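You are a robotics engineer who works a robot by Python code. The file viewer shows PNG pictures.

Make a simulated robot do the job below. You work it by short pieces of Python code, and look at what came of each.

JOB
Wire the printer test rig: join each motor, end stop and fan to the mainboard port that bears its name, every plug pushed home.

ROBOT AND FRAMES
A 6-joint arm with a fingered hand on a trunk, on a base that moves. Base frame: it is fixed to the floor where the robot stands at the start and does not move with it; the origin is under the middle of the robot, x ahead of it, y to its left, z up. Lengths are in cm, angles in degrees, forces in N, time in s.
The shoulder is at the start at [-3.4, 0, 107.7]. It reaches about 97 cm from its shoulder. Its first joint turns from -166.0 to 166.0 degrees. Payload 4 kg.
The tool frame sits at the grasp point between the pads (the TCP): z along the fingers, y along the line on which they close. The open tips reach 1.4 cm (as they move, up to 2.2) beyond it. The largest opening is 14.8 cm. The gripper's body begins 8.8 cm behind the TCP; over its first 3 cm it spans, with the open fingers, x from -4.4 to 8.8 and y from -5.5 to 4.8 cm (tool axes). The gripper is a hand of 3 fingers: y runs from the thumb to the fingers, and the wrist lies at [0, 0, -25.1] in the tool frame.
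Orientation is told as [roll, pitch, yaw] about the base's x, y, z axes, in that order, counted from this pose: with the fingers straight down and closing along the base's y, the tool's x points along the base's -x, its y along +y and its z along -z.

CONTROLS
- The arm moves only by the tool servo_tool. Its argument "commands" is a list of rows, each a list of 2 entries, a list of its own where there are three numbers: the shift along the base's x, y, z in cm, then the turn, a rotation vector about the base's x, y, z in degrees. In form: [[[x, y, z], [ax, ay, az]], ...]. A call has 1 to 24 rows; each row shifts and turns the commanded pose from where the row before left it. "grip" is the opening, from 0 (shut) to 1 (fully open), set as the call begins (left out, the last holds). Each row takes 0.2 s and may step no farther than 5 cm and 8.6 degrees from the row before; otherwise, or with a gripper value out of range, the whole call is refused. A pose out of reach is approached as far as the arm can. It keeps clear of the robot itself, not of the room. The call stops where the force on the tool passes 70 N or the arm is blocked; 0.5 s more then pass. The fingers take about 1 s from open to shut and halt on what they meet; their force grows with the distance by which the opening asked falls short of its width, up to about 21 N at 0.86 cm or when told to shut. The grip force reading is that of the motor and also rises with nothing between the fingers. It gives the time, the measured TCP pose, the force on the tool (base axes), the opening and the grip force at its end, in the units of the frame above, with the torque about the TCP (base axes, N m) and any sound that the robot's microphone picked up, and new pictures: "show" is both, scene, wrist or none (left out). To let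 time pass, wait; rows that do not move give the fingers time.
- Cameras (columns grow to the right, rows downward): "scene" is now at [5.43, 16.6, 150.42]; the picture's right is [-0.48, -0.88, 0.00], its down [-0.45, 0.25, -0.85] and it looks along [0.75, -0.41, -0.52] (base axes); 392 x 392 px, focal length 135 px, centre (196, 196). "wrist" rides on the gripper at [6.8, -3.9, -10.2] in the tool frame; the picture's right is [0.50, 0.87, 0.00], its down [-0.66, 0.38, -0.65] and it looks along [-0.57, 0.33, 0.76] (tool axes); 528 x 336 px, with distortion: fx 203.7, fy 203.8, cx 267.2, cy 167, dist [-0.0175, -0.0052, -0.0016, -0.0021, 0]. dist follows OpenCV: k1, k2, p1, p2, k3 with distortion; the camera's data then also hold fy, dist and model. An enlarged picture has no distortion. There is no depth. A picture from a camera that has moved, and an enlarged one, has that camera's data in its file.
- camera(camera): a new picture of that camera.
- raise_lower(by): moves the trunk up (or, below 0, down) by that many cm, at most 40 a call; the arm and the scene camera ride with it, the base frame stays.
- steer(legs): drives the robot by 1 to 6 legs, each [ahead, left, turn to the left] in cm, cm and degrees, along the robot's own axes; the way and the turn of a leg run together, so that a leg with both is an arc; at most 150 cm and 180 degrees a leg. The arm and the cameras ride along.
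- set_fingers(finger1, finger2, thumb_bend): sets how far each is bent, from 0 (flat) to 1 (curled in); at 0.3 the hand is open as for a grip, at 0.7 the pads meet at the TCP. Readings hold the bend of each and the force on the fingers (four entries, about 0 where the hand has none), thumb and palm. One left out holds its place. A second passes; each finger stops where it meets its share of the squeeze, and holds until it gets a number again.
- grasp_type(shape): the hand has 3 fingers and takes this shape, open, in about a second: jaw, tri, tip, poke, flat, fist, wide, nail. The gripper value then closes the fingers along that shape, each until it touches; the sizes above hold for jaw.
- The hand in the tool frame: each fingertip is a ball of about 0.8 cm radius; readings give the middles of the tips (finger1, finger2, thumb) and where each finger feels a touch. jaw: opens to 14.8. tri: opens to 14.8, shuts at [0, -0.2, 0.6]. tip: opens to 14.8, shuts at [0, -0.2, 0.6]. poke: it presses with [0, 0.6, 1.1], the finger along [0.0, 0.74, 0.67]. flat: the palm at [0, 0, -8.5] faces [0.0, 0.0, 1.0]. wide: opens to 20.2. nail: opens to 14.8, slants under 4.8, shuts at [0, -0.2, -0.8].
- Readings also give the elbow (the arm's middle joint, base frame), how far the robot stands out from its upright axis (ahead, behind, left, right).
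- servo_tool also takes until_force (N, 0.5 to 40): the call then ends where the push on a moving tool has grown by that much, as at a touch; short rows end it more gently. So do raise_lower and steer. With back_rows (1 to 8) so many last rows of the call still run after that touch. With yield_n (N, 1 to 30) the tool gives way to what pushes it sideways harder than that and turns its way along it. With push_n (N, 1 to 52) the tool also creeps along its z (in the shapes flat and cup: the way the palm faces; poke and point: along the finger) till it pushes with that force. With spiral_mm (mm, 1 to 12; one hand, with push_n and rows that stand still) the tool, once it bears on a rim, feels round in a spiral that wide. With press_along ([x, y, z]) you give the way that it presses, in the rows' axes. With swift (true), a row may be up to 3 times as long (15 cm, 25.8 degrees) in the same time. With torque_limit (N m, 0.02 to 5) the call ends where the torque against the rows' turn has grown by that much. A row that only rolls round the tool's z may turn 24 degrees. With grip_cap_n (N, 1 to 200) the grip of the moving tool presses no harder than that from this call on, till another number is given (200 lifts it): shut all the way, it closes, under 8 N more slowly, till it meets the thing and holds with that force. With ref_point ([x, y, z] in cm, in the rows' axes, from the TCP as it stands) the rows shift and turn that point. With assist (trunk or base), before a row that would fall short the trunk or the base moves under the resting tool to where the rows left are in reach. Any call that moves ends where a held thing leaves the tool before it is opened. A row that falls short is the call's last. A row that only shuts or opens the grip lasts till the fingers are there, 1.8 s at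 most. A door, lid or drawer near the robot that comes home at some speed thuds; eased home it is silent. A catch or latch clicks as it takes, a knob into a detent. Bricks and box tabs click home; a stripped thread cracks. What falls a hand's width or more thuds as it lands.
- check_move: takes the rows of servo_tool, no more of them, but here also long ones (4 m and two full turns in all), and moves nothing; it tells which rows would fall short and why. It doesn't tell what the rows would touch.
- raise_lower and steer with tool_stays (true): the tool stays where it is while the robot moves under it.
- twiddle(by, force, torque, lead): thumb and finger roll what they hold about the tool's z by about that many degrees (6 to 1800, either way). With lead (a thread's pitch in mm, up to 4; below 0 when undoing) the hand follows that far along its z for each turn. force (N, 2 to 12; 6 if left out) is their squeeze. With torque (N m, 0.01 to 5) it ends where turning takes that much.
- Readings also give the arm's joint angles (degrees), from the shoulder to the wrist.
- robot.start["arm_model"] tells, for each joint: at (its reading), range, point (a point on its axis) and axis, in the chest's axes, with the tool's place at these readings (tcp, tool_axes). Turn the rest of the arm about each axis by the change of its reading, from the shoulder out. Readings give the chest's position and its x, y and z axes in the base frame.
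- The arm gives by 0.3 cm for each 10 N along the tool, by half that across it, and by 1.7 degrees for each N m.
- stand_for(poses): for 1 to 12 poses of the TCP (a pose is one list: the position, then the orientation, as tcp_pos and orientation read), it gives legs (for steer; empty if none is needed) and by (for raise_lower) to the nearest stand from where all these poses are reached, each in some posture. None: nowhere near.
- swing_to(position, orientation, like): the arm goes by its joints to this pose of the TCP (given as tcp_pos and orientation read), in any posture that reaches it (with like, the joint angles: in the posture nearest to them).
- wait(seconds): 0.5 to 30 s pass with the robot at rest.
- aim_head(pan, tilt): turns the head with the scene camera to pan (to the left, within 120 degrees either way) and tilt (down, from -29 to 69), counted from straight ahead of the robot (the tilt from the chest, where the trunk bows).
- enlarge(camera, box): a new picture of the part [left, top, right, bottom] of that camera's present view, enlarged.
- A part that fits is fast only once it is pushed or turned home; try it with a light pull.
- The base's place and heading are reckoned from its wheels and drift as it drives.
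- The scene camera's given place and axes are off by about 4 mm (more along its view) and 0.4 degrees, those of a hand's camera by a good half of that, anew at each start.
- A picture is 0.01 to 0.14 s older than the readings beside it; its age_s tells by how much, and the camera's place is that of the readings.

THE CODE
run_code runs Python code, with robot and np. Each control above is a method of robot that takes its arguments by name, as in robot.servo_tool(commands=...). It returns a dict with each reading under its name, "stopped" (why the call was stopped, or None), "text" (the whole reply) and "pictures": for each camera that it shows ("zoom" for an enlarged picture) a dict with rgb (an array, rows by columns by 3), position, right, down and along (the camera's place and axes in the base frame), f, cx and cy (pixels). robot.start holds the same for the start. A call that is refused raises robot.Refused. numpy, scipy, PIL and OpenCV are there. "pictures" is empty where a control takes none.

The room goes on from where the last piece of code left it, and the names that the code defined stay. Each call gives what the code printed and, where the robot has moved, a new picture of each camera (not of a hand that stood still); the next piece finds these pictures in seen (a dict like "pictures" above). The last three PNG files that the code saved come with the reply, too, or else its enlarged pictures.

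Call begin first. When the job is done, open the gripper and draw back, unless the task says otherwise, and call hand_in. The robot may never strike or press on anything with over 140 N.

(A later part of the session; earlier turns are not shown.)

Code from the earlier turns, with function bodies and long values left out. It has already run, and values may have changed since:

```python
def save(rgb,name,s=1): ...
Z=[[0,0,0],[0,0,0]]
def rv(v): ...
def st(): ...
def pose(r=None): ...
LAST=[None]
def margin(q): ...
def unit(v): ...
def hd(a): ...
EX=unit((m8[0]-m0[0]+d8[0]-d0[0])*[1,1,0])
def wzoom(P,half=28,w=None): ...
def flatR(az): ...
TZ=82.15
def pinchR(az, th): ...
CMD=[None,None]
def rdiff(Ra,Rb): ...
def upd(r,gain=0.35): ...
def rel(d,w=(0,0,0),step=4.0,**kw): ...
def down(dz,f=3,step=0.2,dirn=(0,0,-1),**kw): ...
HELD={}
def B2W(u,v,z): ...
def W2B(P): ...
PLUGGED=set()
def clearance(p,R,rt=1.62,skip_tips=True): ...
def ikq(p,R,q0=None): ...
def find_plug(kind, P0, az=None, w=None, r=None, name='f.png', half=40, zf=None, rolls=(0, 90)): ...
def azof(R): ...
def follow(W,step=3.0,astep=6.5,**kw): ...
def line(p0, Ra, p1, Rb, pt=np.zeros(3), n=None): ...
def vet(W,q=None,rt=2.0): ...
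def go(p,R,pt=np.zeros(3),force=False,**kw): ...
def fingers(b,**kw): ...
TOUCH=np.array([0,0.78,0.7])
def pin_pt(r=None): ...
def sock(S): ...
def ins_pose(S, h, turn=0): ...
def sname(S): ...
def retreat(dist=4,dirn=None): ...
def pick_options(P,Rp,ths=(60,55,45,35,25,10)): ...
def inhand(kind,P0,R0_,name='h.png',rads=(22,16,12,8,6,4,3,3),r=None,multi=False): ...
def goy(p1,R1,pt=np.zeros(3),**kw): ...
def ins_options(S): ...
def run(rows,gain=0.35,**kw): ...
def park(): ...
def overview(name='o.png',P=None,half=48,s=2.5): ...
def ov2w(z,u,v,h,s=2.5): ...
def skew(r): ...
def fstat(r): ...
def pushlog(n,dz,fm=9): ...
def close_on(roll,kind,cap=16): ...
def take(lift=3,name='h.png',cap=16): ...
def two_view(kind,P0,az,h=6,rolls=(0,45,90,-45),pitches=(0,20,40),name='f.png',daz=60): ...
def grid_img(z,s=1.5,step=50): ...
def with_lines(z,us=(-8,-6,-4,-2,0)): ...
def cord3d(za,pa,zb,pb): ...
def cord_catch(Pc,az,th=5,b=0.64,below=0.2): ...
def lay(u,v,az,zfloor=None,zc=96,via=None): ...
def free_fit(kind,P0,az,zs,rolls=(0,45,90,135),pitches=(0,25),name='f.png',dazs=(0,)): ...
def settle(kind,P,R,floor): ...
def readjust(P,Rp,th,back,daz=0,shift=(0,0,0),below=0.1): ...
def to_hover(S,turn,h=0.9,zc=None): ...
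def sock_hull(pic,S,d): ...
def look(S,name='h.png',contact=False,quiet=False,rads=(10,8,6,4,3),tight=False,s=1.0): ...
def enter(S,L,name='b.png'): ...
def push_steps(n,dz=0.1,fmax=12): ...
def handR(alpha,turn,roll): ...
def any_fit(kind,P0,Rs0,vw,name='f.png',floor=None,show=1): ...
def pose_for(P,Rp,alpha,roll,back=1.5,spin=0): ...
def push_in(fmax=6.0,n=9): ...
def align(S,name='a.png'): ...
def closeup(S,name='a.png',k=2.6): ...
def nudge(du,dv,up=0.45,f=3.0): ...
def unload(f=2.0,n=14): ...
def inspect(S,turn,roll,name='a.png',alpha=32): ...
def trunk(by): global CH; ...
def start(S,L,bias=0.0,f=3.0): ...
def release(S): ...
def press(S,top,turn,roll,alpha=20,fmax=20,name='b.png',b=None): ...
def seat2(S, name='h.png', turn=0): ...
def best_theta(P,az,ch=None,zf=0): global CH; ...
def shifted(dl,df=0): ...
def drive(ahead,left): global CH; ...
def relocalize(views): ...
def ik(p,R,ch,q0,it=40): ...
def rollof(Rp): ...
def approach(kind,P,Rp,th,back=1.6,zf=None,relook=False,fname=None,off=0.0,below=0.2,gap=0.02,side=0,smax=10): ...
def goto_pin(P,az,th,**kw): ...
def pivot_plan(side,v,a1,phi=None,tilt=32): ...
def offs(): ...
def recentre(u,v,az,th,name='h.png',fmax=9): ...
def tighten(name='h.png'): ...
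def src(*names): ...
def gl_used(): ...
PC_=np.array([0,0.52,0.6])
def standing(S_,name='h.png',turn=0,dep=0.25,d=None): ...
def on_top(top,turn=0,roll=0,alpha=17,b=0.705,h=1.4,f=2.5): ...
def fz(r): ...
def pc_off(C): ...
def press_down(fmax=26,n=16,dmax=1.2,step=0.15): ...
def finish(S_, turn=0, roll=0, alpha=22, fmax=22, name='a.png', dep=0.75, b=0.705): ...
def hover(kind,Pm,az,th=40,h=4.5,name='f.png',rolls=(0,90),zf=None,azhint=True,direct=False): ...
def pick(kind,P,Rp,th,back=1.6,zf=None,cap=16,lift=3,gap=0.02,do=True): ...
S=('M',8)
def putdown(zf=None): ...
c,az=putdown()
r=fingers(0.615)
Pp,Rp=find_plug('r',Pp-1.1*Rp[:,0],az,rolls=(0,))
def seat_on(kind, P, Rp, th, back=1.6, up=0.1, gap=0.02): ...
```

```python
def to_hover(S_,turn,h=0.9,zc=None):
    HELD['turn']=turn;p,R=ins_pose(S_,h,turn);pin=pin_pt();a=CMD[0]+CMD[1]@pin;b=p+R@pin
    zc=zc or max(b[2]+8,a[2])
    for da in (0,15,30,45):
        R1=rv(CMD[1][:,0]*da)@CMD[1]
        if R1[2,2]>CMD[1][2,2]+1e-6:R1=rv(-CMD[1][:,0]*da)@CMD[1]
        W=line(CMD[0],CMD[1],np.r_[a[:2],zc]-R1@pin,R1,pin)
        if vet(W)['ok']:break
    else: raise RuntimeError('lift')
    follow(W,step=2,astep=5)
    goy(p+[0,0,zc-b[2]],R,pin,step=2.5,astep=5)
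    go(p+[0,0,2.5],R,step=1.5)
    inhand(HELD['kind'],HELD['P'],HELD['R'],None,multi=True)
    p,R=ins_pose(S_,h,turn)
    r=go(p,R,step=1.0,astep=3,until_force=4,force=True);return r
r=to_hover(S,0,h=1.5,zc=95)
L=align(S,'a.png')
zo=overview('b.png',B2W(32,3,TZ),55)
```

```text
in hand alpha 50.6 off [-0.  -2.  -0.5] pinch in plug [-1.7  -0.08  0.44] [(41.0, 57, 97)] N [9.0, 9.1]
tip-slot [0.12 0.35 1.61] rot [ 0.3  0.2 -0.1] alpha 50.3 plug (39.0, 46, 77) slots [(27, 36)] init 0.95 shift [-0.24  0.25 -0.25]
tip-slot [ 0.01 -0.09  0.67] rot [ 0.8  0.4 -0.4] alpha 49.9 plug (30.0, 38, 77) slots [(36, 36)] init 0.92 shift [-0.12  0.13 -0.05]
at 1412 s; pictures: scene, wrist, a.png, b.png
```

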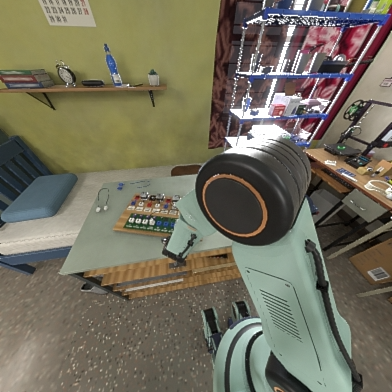

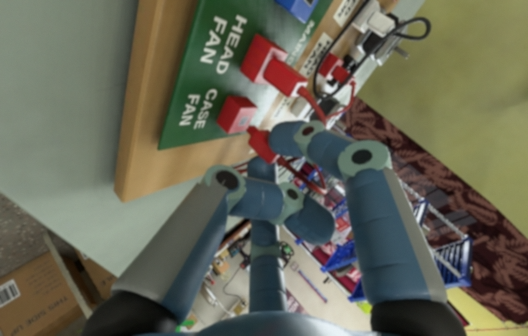

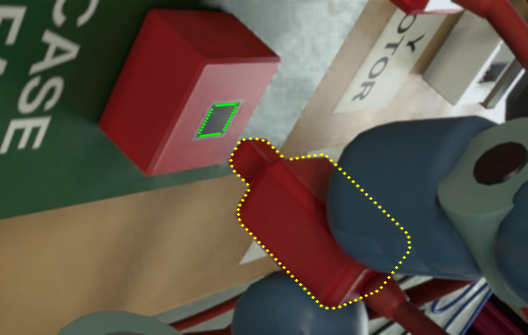

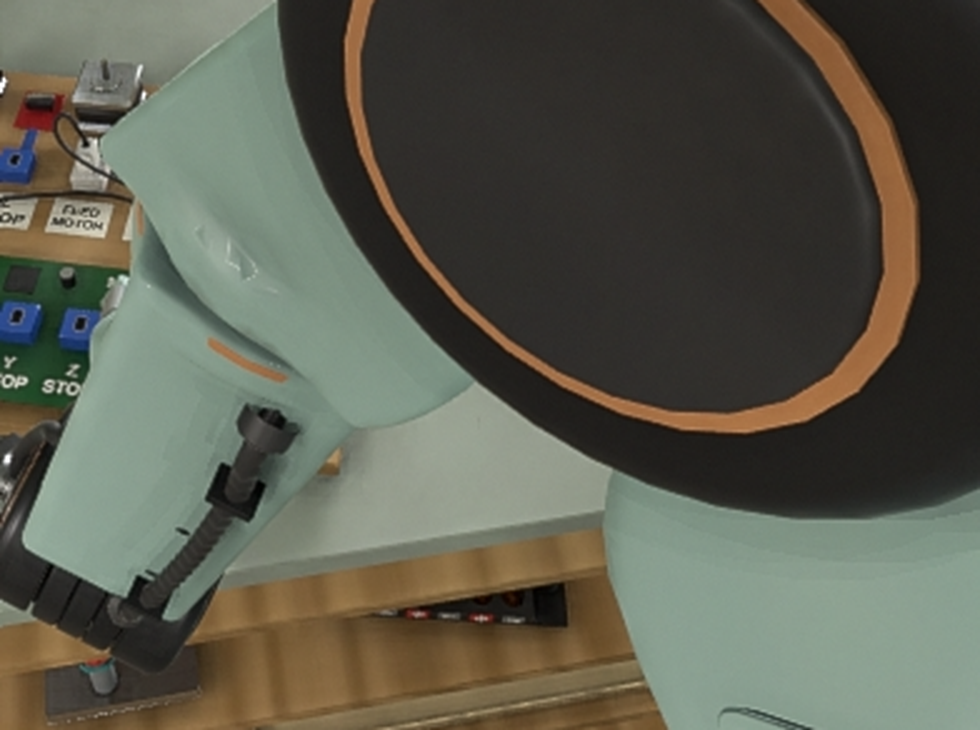

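```python
z=start(S,L)
```

```text
push [(88.56, 0.0), (88.34, 0.6), (88.37, 1.1), (88.32, 2.0), (88.08, 3.5)] F uv [ 0.1 -0.1] skew (0.0, 0.08) [9.5, 9.7]
hand went beyond the rim level by 0.46
at 1419 s; pictures: scene, wrist, a.png
```

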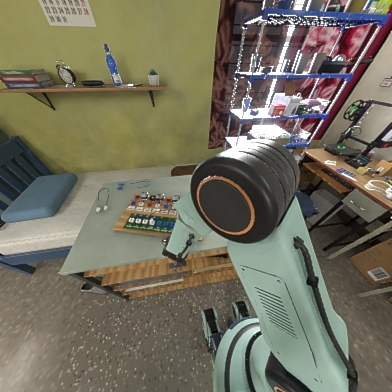

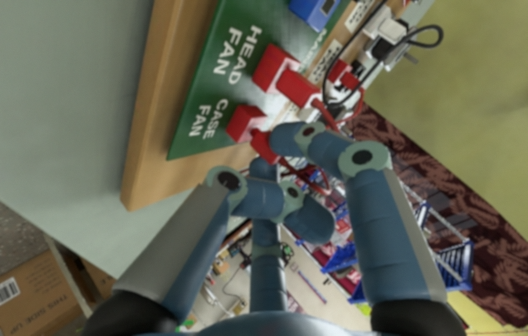

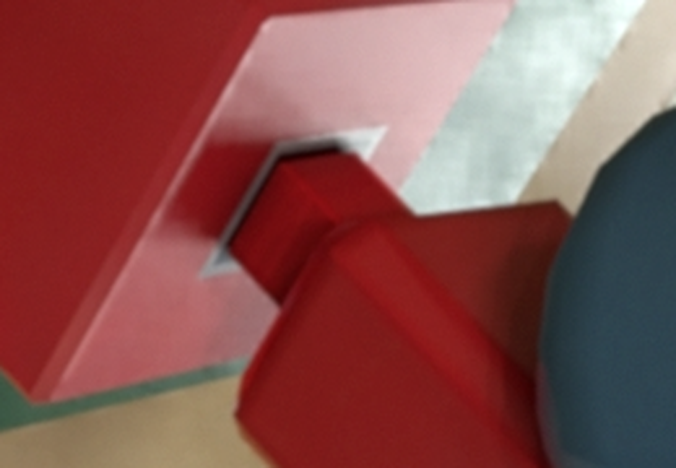

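```python
r=push_in(7,6);z=closeup(S,'b.png')
r=push_in(11,5);z=closeup(S)
```

```text
push [(88.07, 4.7), (88.03, 5.5), (87.93, 6.5), (87.83, 7.2)] F uv [ 0.1 -1.5] skew (-0.1, 0.06) [9.9, 10.2]
push [(87.78, 7.9), (87.84, 8.3), (87.69, 6.9)] F uv [ 0.3 -1.7] skew (0.0, 0.08) [9.9, 10.2]
at 1426 s; pictures: scene, wrist, b.png, a.png
```

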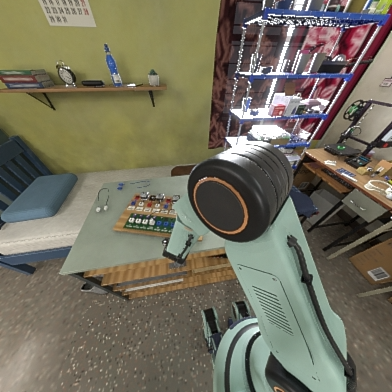

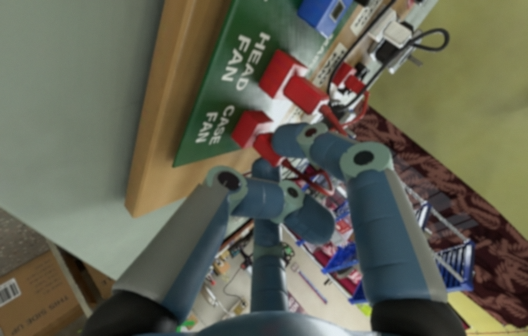

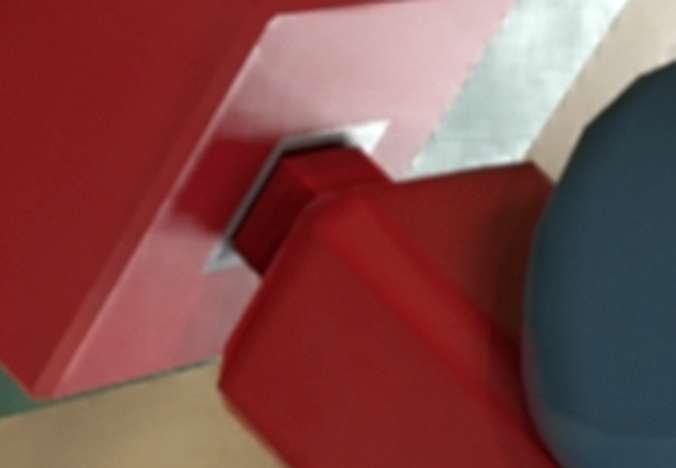

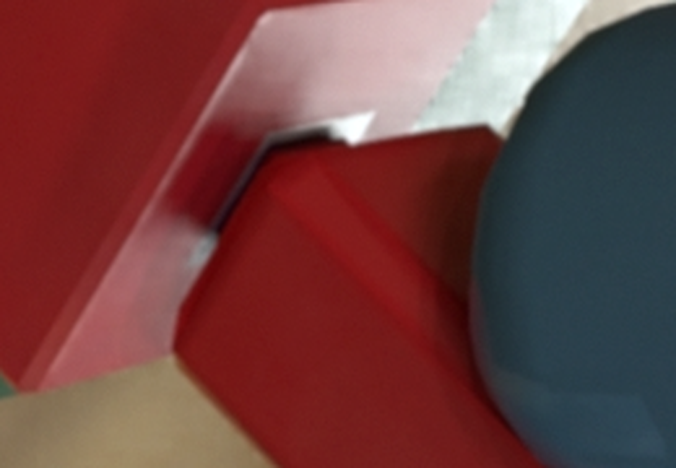

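```python
r=push_in(10.5,6);z=closeup(S)
```

```text
[ heard: snap ]
push [(87.48, 6.8), (87.37, 6.8), (87.33, 8.0), (87.21, 8.4), (87.07, 9.7), (87.1, 9.6)] F uv [ 1.8 -1.1] skew (-0.02, 0.08) [9.2, 11.3]
at 1432 s; pictures: scene, wrist, a.png
```

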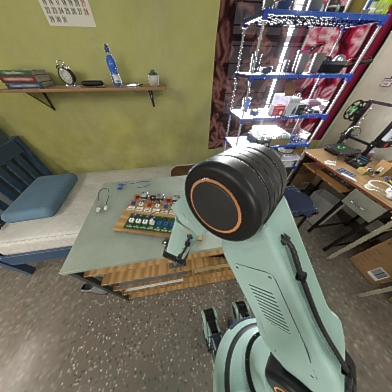

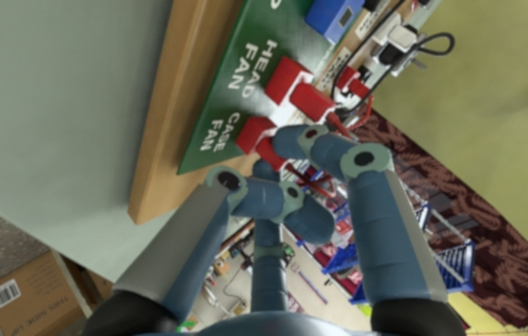

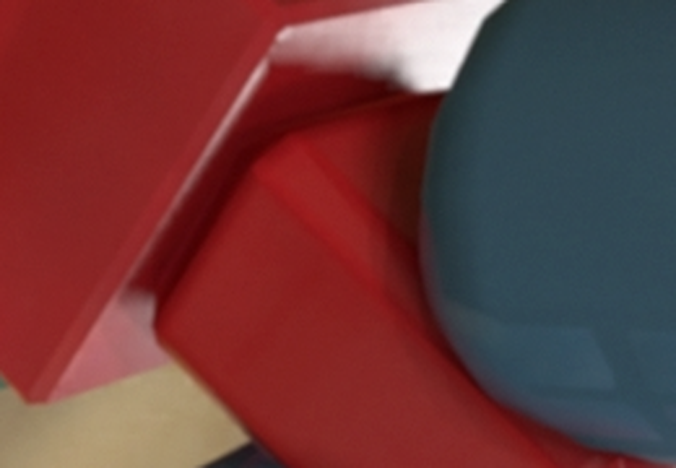

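```python
def finish(S_,turn=0,roll=0,alpha=22,fmax=20,name='a.png',dep=0.75,b=0.705,d=None):
    top=release(S_);d=HELD['d'] if d is None else d
    t2=sock(S_)+d*[1,1,0]+[0,0,2.22+0.8-dep];print('hand-based minus vision-based top',(top-t2)[:2]);top=t2
    PLUGGED.add(S_)
    a=CMD[0]+CMD[1]@PC_
    go(np.r_[a[:2],top[2]+1.4]-CMD[1]@PC_,CMD[1],PC_,step=0.5,force=True,until_force=3)
    r=on_top(top,turn,roll,alpha,b=b)
    save(wzoom(top-[0,0,0.9],36)['rgb'],'b.png')
    r=press_down(fmax,dmax=1.0);print(pc_off(top))
    unload(3.0);r=fingers(0.61);CMD[0]=None;upd(r)
    rel([0,0,0.8],step=0.3)
    inspect(S_,turn,roll,name,alpha=min(40,alpha+14))
finish(S,alpha=25)
```

```text
hand-based minus vision-based top [-0.07  0.09]
[[0.88, 0.49, 0.74], [-0.8, 0.48, 0.67]] [0.1, 0.0]
touch False PC-top [-0.05  0.02  0.52] [0.0, 0.8, 3.3] [[0.8, 0.44, 0.62], [-0.75, 0.55, 0.63]] [0.1, 0.1]
[(0.04, 5.3), (0.13, 8.5), (0.21, 11.6), (0.25, 14.3), (0.21, 18.9), (0.06, 24.0)] Fuv [-3.3 -1.6] [[0.61, 0.44, 0.7], [-0.97, 0.34, 0.76]] [13.9, 8.9]
[-0.21 -0.08  0.54]
at 1462 s; pictures: scene, wrist, b.png, a.png
```

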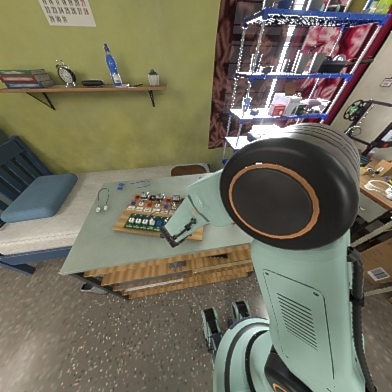

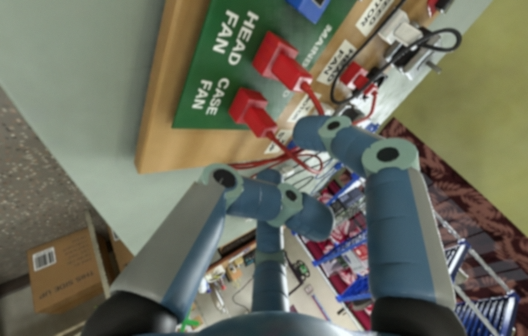

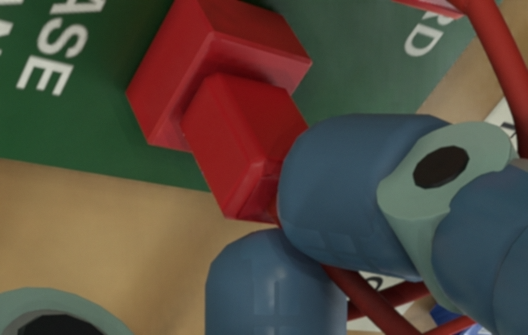

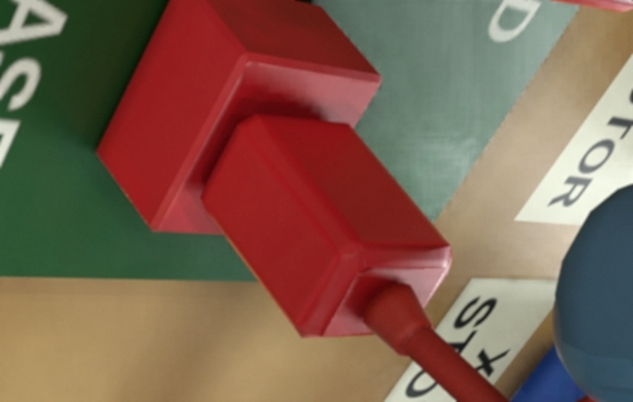

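```python
def leave():
    fingers(0.585);th=unit(-CMD[1][:,1]*[1,1,0]);retreat(7,unit(-CMD[1][:,2]+0.3*th));park()
leave()
zo=overview('a.png',B2W(28,6,TZ),60)
```

```text
at 1469 s; pictures: scene, wrist, a.png
```

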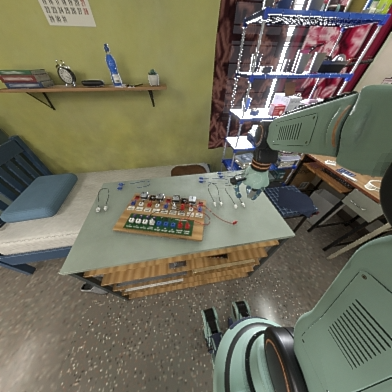

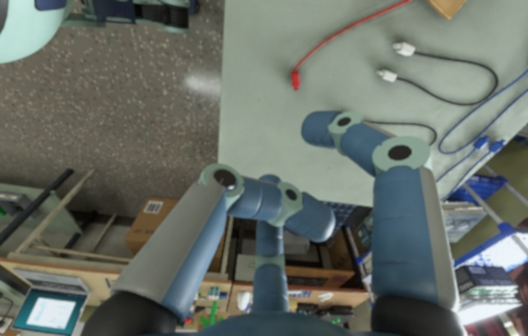

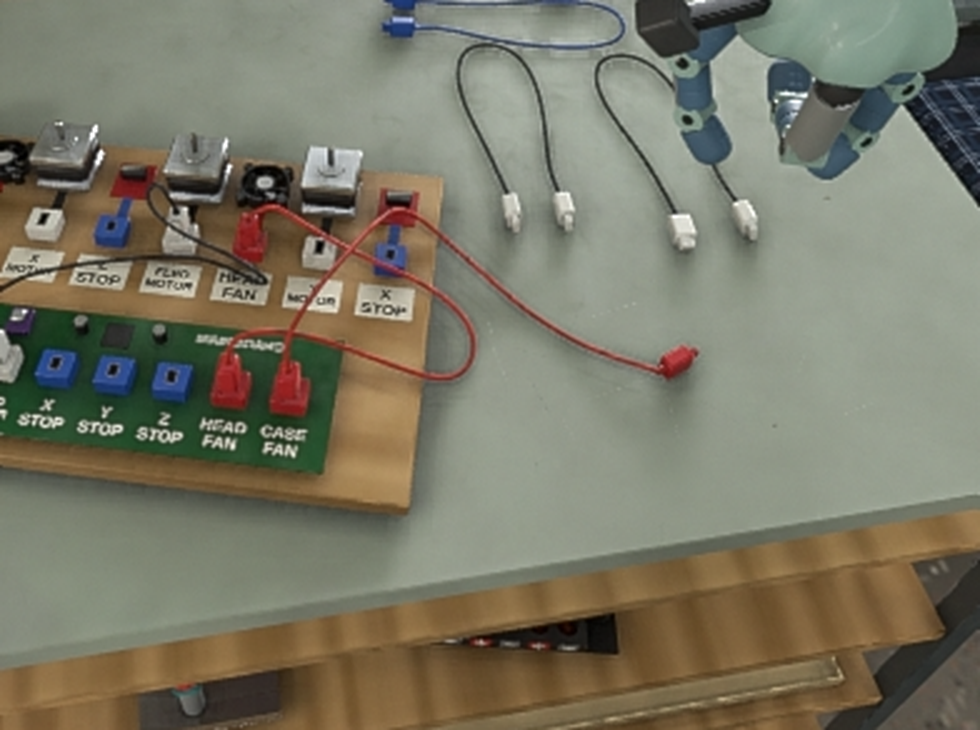

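```python
def guess(zo,n,r_,h=None):
    h=TZ+0.7 if h is None else h
    Pn=ov2w(zo,*n,h);Pr=ov2w(zo,*r_,h);az=float(np.degrees(np.arctan2(*(Pn-Pr)[1::-1])));Pm=(Pn+Pr)/2-0.1*hd(az)
    print('guess',Pm,W2B(Pm),round(az));return Pm,az
Pm,az=guess(zo,(699,351),(660,372))
pick_options(Pm+1.1*hd(az),flatR(az),ths=(58,45))
Pp,Rp=hover('r',Pm,az,th=35,h=4.5)
```

```text
guess [ 55.03 -47.8   82.85] [40.82  7.7  82.85] -81
58 (array([-15.,  37., 119., -86.,  60., -17.]), 28) (6.08, 0.22)
45 (array([-10.,  30., 119., -80.,  47., -29.]), 28) (8.03, 0.71)
plug mid [ 54.58 -47.84  83.14] az -80.4 pitch -0.9 roll -0.8 [(49.0, 54, 54)]
at 1478 s; pictures: scene, wrist, f.png
```

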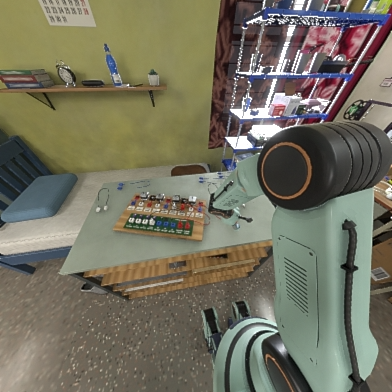

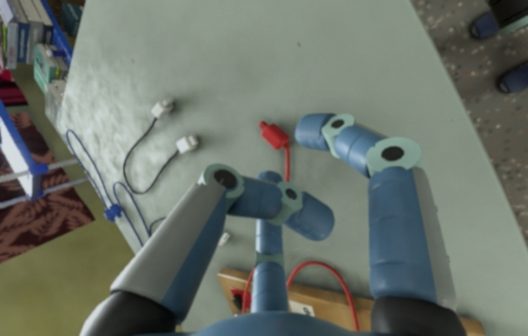

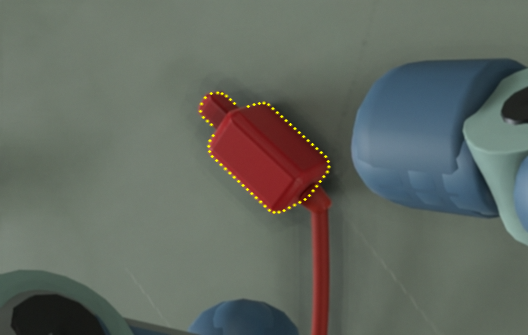

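```python
def pick(kind,P,Rp,th,back=1.6,zf=None,cap=16,lift=2.5,gap=0.02,up=0.08,do=True):
    az=azof(Rp);roll,dr=rollof(Rp);R=rv(hd(az)*np.clip(0.7*dr,-10,10))@pinchR(az,th);G=P-back*Rp[:,0]
    fingers(0.615);goy(G+[0,0,3.0]-R@TOUCH,R,TOUCH)
    seat_on(kind,P,Rp,th,back,up=up+(0.2 if roll else 0),gap=gap)
    P2,R2=find_plug(kind,P-1.1*Rp[:,0],az,rolls=(roll,),zf=zf)
    dr_=np.linalg.norm(rdiff(R2,Rp))
    if np.linalg.norm(P2-P)>0.7 or 12<dr_<168: print('fit moved');return P2,R2
    tp=CMD[0]+CMD[1]@TOUCH;e=P2-back*R2[:,0]-tp;print('touch in plug',R2.T@(tp-P2));e[2]=0
    if np.linalg.norm(e)>0.18:
        rel([0,0,0.15],gain=0);rel(e,gain=0);rel([0,0,-0.15],gain=0)
    if do:take(lift=lift,cap=cap)
    return P2,R2
Pp,Rp=pick('r',Pp,Rp,57)
S=('D',2);print(sname(S));ins_options(S)
```

```text
touch in plug [-1.62 -0.07  0.11] z 83.25 [[1.84, 0.98, 0.61], [-1.87, 1.06, 0.58]]
plug mid [ 54.41 -47.79  83.09] az -80.3 pitch -0.6 roll 0.5 [(45.0, 47, 69)]
touch in plug [-1.55  0.12  0.16]
b 0.671 [[1.18, 0.36, 0.49], [-1.23, 0.35, 0.48]] [5.3, 5.3]
in hand alpha 35.0 off [ 0.  -0.1  1. ] pinch in plug [-1.55  0.09  0.3 ] [(48.0, 53, 95)] N [5.3, 5.3]
skew (-0.03, -0.09)
CASE FAN
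0 (array([-39.,  56.,  52., -46.,  52.,  79.]), 50) (1.1, 6.03) thumb side [ 0.  -0.8]
180 None (1.1, 6.03) thumb side [-0.   0.8]
at 1493 s; pictures: scene, wrist, f.png, h.png
```

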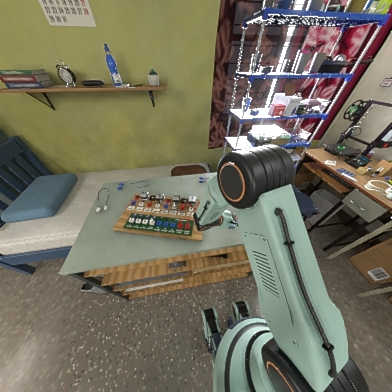

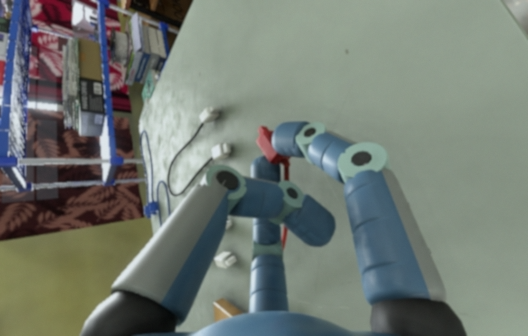

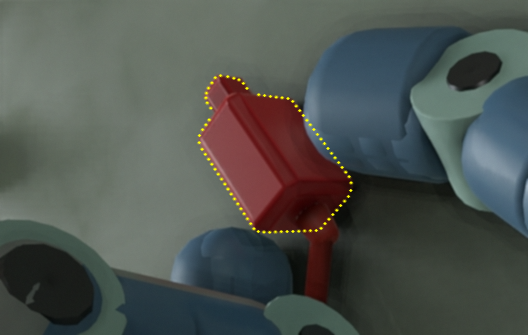

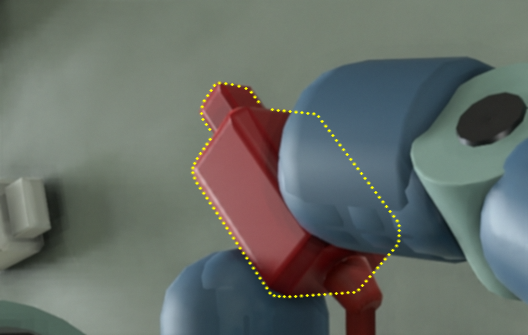

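```python
def to_hover(S_,turn,h=1.5,zc=None,via=(),z2=None):
    HELD['turn']=turn;p,R=ins_pose(S_,h,turn);pin=pin_pt();a=CMD[0]+CMD[1]@pin;b=p+R@pin
    zc=zc or max(b[2]+8,a[2]);z2=z2 or zc
    for da in (0,15,30,45):
        R1=rv(CMD[1][:,0]*da)@CMD[1]
        if R1[2,2]>CMD[1][2,2]+1e-6:R1=rv(-CMD[1][:,0]*da)@CMD[1]
        W=line(CMD[0],CMD[1],np.r_[a[:2],zc]-R1@pin,R1,pin)
        if vet(W)['ok']:break
    else: raise RuntimeError('lift')
    follow(W,step=2,astep=5)
    for V in via:
        Rv=handR(12,turn,HELD['roll'])
        goy(V-Rv@pin,Rv,pin,step=2.5,astep=5)
    goy(p+[0,0,z2-b[2]],R,pin,step=2.5,astep=5)
    go(p+[0,0,2.5],R,step=1.5)
    inhand(HELD['kind'],HELD['P'],HELD['R'],None,multi=True)
    p,R=ins_pose(S_,h,turn)
    r=go(p,R,step=1.0,astep=3,until_force=4,force=True);return r
tighten()
r=to_hover(S,0,zc=100,via=[B2W(12,5,110)],z2=97)
L=align(S,'a.png')
zo=overview('b.png',B2W(5,8,TZ),50)
```

```text
1494.6 skew (0.07, -0.1) [[1.11, 0.14, 0.37], [-1.23, 0.07, 0.47]] [8.5, 8.6] [0.7, 0.69]
in hand alpha 37.3 off [0.  0.3 1. ] pinch in plug [-1.6   0.09  0.38] [(43.0, 53, 95)] N [8.5, 8.5]
in hand alpha 40.0 off [ 0.   1.  -1.2] pinch in plug [-1.61  0.11  0.33] [(41.0, 54, 96)] N [8.4, 8.3]
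tip-slot [0.22 0.4  1.6 ] rot [ 0.1 -0.2 -0.2] alpha 39.8 plug (35.0, 42, 75) slots [(36, 36), (36, 36), (36, 36)] init 0.92 shift [-0.21  0.2   0.02]
tip-slot [-0.04  0.03  0.59] rot [-0.1  0.1 -0.1] alpha 39.9 plug (26.0, 31, 75) slots [(36, 36), (36, 36), (7, 14)] init 0.91 shift [-0.17  0.42 -0.02]
at 1520 s; pictures: scene, wrist, h.png, a.png, b.png
```

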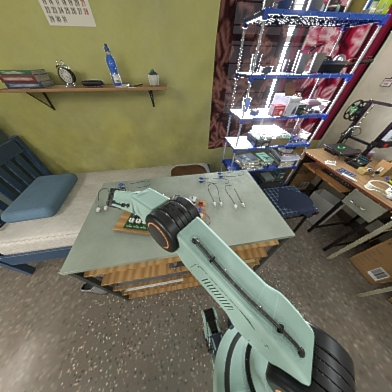

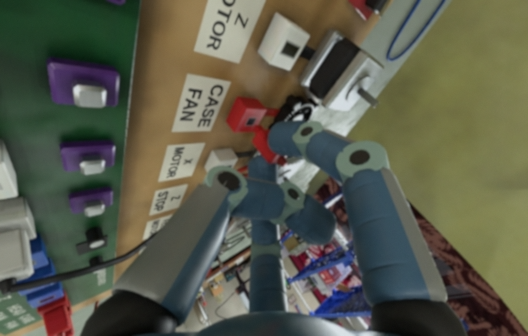

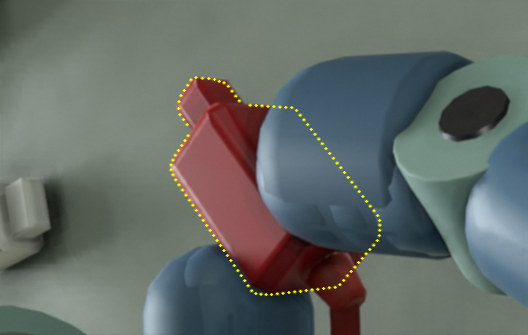

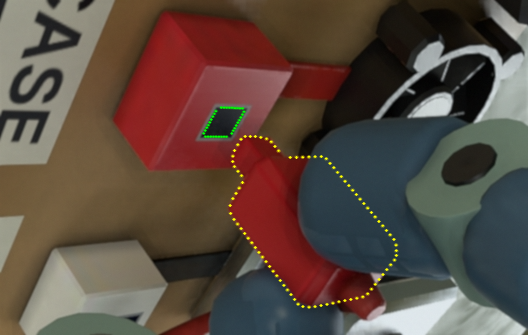

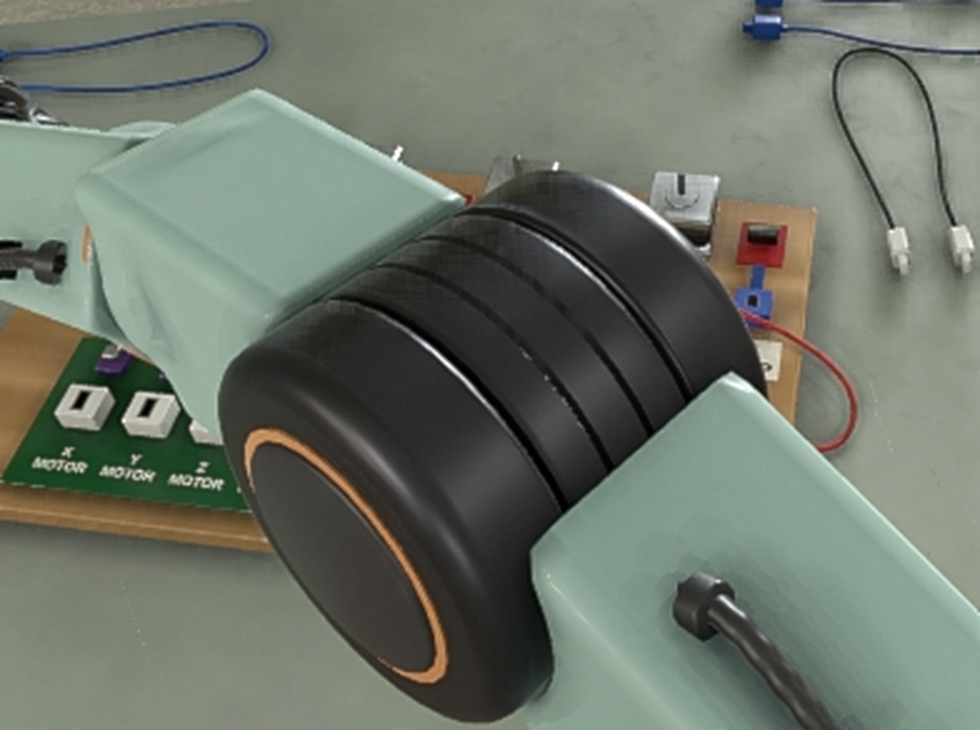

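```python
z=start(S,L)
```

```text
push [(87.93, 0.3), (87.92, 1.3), (87.71, 2.1), (87.74, 3.3)] F uv [-0.1 -0. ] skew (-0.27, -0.2) [8.1, 7.9]
hand went beyond the rim level by 0.27
at 1530 s; pictures: scene, wrist, a.png
```

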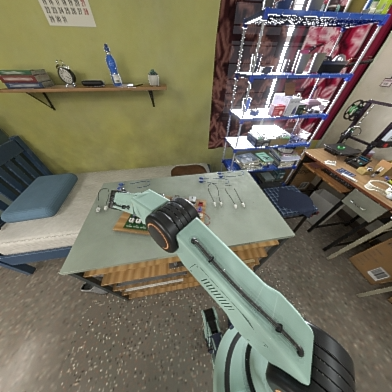

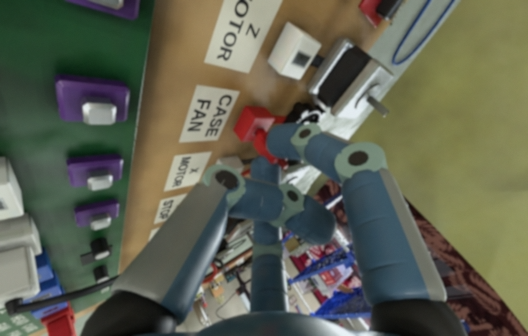

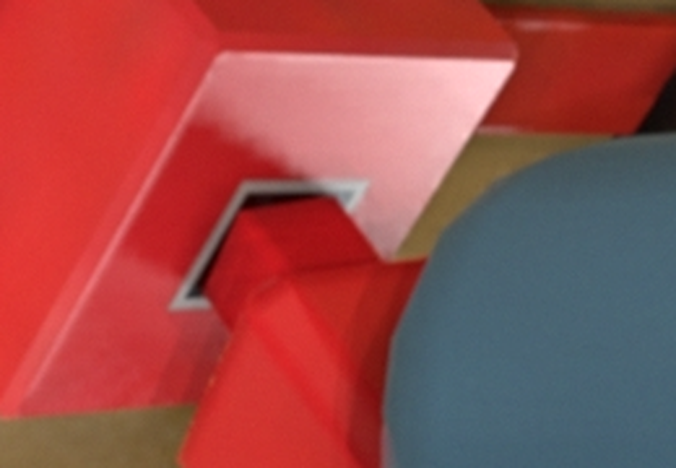

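```python
r=push_in(7,6);z=closeup(S)
```

```text
push [(87.72, 4.4), (87.72, 5.6), (87.7, 5.7), (87.57, 7.5)] F uv [ 0.6 -0.8] skew (-0.15, -0.01) [8.7, 8.5]
at 1534 s; pictures: scene, wrist, a.png
```

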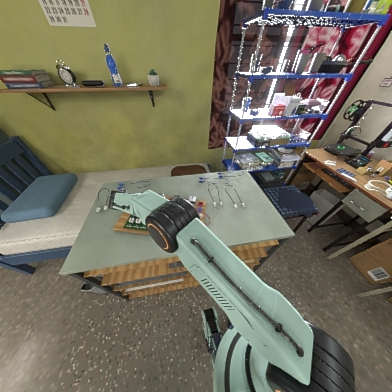

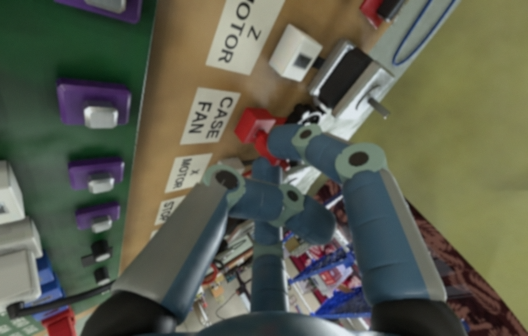

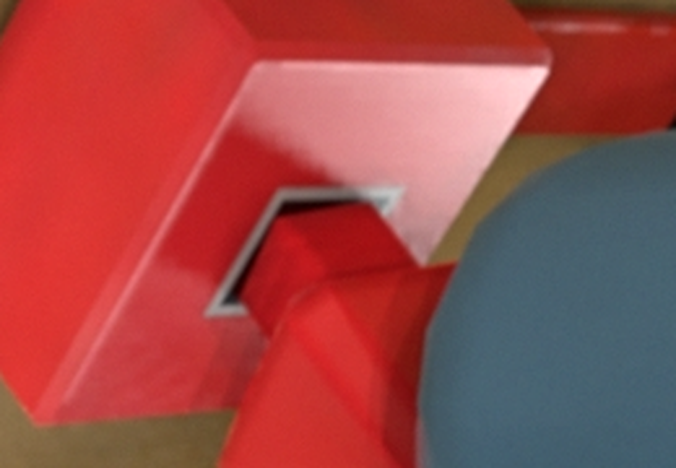

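```python
unload(1.0);rel([0,0,0.6],gain=0)
inhand('r',HELD['P'],HELD['R'],None,multi=True);print(skew(LAST[0]))
L=look(S,'h.png',s=1.5)
```

```text
in hand alpha 40.1 off [ 0.1 -1.7 -4.1] pinch in plug [-1.61  0.06  0.51] [(29.0, 37, 94)] N [7.0, 6.9]
(-0.1, -0.26)
tip-slot [0.32 0.06 0.25] rot [-2.3 -7.5  0.6] alpha 41.9 plug (13.0, 17, 74) slots [(33, 33), (36, 36), (3, 7)] init 0.90 shift [-0.22  0.28 -0.04]
at 1537 s; pictures: scene, wrist, h.png
```

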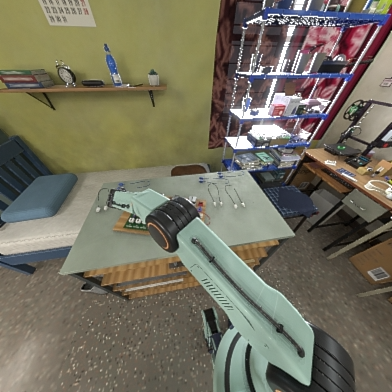

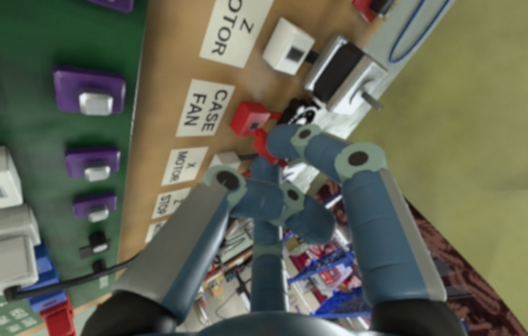

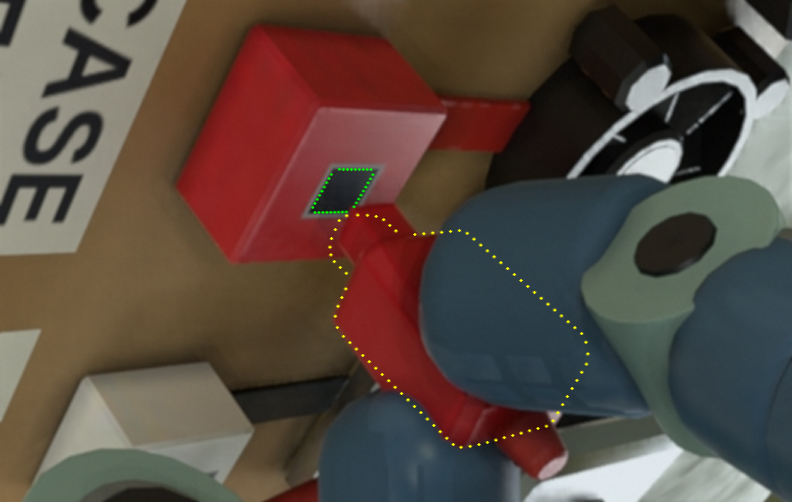

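```python
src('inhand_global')
rel([0,0,5],step=1)
r=st();fstat(r)
inhand('r',HELD['P']+HELD['R'][:,2]*-0.1,HELD['R'],'h.png',multi=True)
```

```text
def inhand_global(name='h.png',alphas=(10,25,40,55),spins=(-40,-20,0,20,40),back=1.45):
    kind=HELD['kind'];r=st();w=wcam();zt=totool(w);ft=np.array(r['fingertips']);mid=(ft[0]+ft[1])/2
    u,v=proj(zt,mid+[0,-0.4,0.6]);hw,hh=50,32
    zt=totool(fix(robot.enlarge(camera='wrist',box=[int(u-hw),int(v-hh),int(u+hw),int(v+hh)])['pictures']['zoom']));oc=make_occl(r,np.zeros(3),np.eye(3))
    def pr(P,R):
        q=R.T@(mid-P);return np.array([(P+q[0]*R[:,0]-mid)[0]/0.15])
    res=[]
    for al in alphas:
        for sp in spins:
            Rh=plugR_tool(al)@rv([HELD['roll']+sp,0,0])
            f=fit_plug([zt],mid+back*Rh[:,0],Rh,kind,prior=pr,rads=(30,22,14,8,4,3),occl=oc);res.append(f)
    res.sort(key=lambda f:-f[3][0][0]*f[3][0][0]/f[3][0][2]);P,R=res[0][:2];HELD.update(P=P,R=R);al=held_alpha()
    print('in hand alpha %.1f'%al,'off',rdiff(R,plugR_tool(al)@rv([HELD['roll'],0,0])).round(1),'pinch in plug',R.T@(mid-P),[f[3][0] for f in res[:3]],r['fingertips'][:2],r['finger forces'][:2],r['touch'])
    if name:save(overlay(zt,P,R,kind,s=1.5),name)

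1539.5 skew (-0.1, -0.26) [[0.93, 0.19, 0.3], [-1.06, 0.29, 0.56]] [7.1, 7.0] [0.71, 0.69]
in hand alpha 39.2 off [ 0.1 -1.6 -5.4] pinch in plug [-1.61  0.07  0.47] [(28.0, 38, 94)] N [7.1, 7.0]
at 1540 s; pictures: scene, wrist, h.png
```

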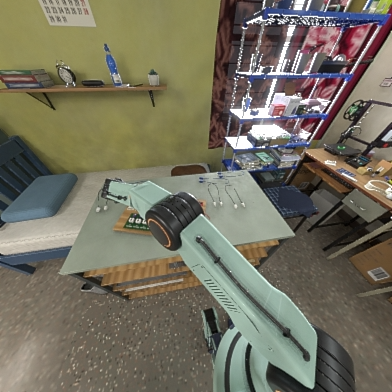

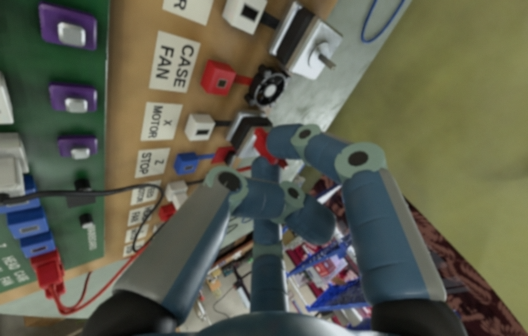

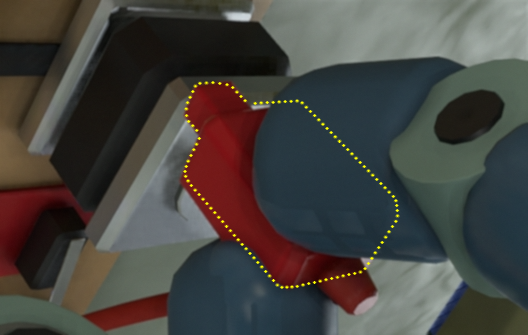

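```python
pin=pin_pt()
for u,v in [(-8,-11.5),(-4,-11),(-10,-12)]:
  C=B2W(u,v,TZ+0.85);print(u,v,C,'edge dist',C[0]-(51+0.186*C[1]))
  for az in (45,62,80,100):
    R=pinchR(az,55);p=C-R@pin;q=ikq(p,R);print('   ',az,None if q is None else (q.round(),round(margin(q))),clearance(p,R,2.1))
```

```text
-8 -11.5 [60.81  4.34 83.  ] edge dist 8.9991647615078
    45 (array([-37.,  37., 120., 162.,  39.,  -1.]), 2) (2.28, -0.05)
    62 (array([-30.,  38., 115., 127.,  39.,  14.]), 32) (0.61, -0.05)
    80 (array([-26.,  42., 104.,  93.,  44.,  31.]), 43) (-0.77, -0.05)
    100 (array([-24.,  48.,  87.,  67.,  57.,  43.]), 58) (-0.91, -0.05)
-4 -11 [59.38  0.57 83.  ] edge dist 8.277479784517105
    45 (array([-33.,  35., 126., 158.,  43.,  -1.]), 6) (1.78, -0.05)
    62 (array([-26.,  36., 120., 125.,  42.,  12.]), 27) (0.11, -0.05)
    80 (array([-22.,  40., 109.,  93.,  47.,  28.]), 38) (-0.91, -0.05)
    100 (array([-20.,  45.,  93.,  67.,  58.,  39.]), 54) (-0.98, -0.05)
-10 -12 [61.3   6.34 83.  ] edge dist 9.117173739390267
    45 (array([-39.,  38., 118., 164.,  37.,  -2.]), 0) (2.78, -0.05)
    62 (array([-32.,  39., 112., 128.,  37.,  15.]), 35) (1.11, -0.05)
    80 (array([-28.,  43., 101.,  94.,  43.,  33.]), 46) (-0.28, -0.05)
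    100 (array([-25.,  49.,  85.,  67.,  57.,  46.]), 58) (-0.91, -0.05)
at 1540 s; pictures: none, as the robot has not moved
```

```python
a=CMD[0]+CMD[1]@pin
go(CMD[0]+[0,0,99-a[2]],CMD[1],step=1.2)
Rn=pinchR(58,40)
goy(B2W(-8,-11.5,98)-Rn@pin,Rn,pin,step=1.5,astep=3.5)
fstat(LAST[0])
recentre(-8,-11.5,58,56,fmax=7)
zo=overview('b.png',B2W(0,0,TZ),50)
```

```text
Traceback (most recent call last):
  File "code192", line 4, in <module>
    goy(B2W(-8,-11.5,98)-Rn@pin,Rn,pin,step=1.5,astep=3.5)
    ~~~^^^^^^^^^^^^^^^^^^^^^^^^^^^^^^^^^^^^^^^^^^^^^^^^^^^
  File "code53", line 19, in goy
    if not v['ok']:raise RuntimeError(str(v))
                   ^^^^^^^^^^^^^^^^^^^^^^^^^^
RuntimeError: {'ok': False, 'why': 'reach', 'at': array([77.76, -2.19, 99.14])}
at 1542 s; pictures: scene, wrist
```

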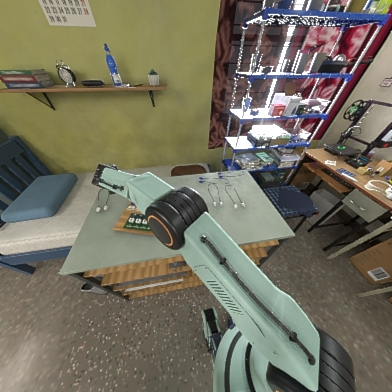

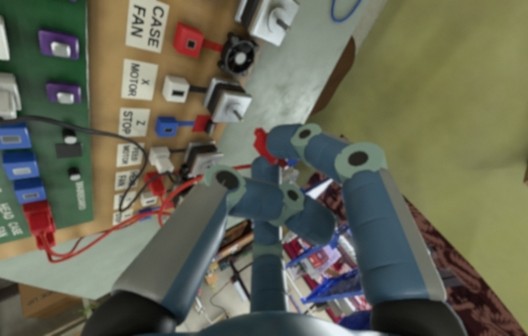

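```python
Rm_=handR(20,0,0)
goy(B2W(-8,-5,98)-Rm_@pin,Rm_,pin,step=1.5,astep=3.5)
goy(B2W(-8,-11.5,96)-Rn@pin,Rn,pin,step=1.5,astep=3.5)
fstat(LAST[0])
recentre(-8,-11.5,58,56,fmax=7)
zo=overview('b.png',B2W(0,0,TZ),50)
```

```text
1553.9 skew (-0.14, -0.23) [[0.93, 0.19, 0.3], [-1.11, 0.33, 0.53]] [7.2, 7.1] [0.71, 0.69]
[(1.7, -0.4), (1.76, 0.2), (1.33, 0.2), (1.26, 0.3), (1.24, 1.1), (1.19, 2.9), (1.2, 3.7), (1.08, 5.1), (0.93, 6.2), (0.88, 6.8), (1.06, 8.3)]
in hand alpha 33.0 off [  1.2   2.4 -18.5] pinch in plug [-1.82 -0.13  0.39] [(26.0, 38, 91)] N [7.8, 7.8]
at 1570 s; pictures: scene, wrist, h.png, b.png
```

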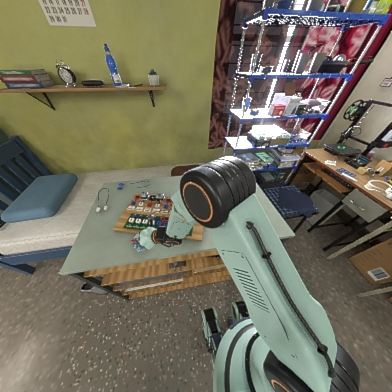

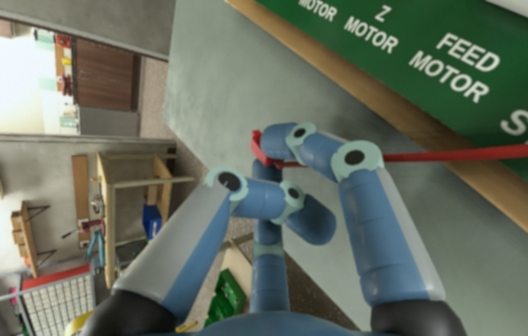

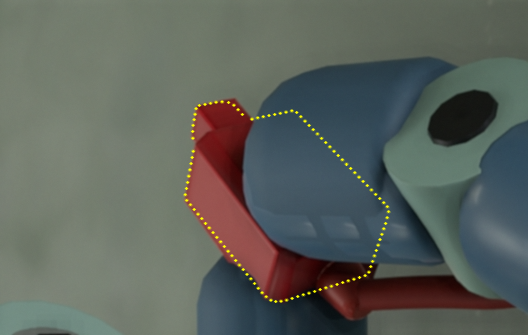

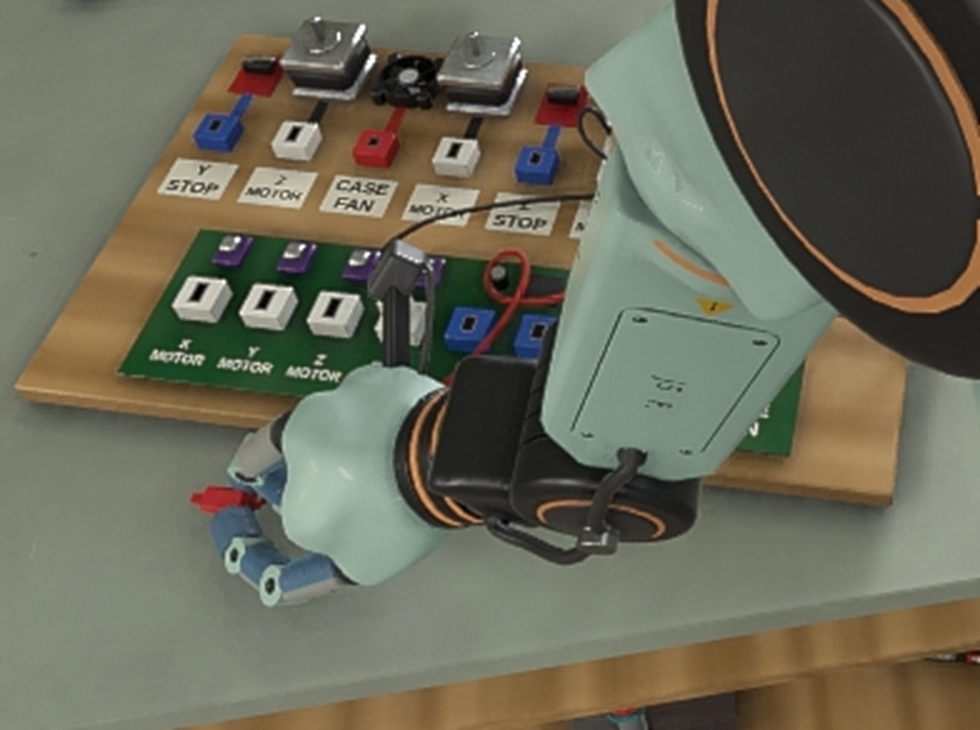

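```python
a=CMD[0]+CMD[1]@pin_pt()
go(CMD[0]+[0,0,TZ+1.55-a[2]],CMD[1],step=1,force=True)
r=down(0.7,1.8,0.1);c=CMD[0]+CMD[1]@(HELD['P']-1.1*HELD['R'][:,0]);print(W2B(c),(CMD[0]+CMD[1]@TOUCH)[2]-TZ)
HELD['on']=False;fingers(0.64);save(wzoom(c,50)['rgb'],'a.png');r=fingers(0.615);robot.wait(seconds=1.5)
save(wzoom(c,50)['rgb'],'h.png')
zo=overview('b.png',B2W(0,0,TZ),50)
```

```text
[ -8.43 -11.6   82.78] 0.28191724206999424
at 1577 s; pictures: scene, wrist, a.png, h.png, b.png
```

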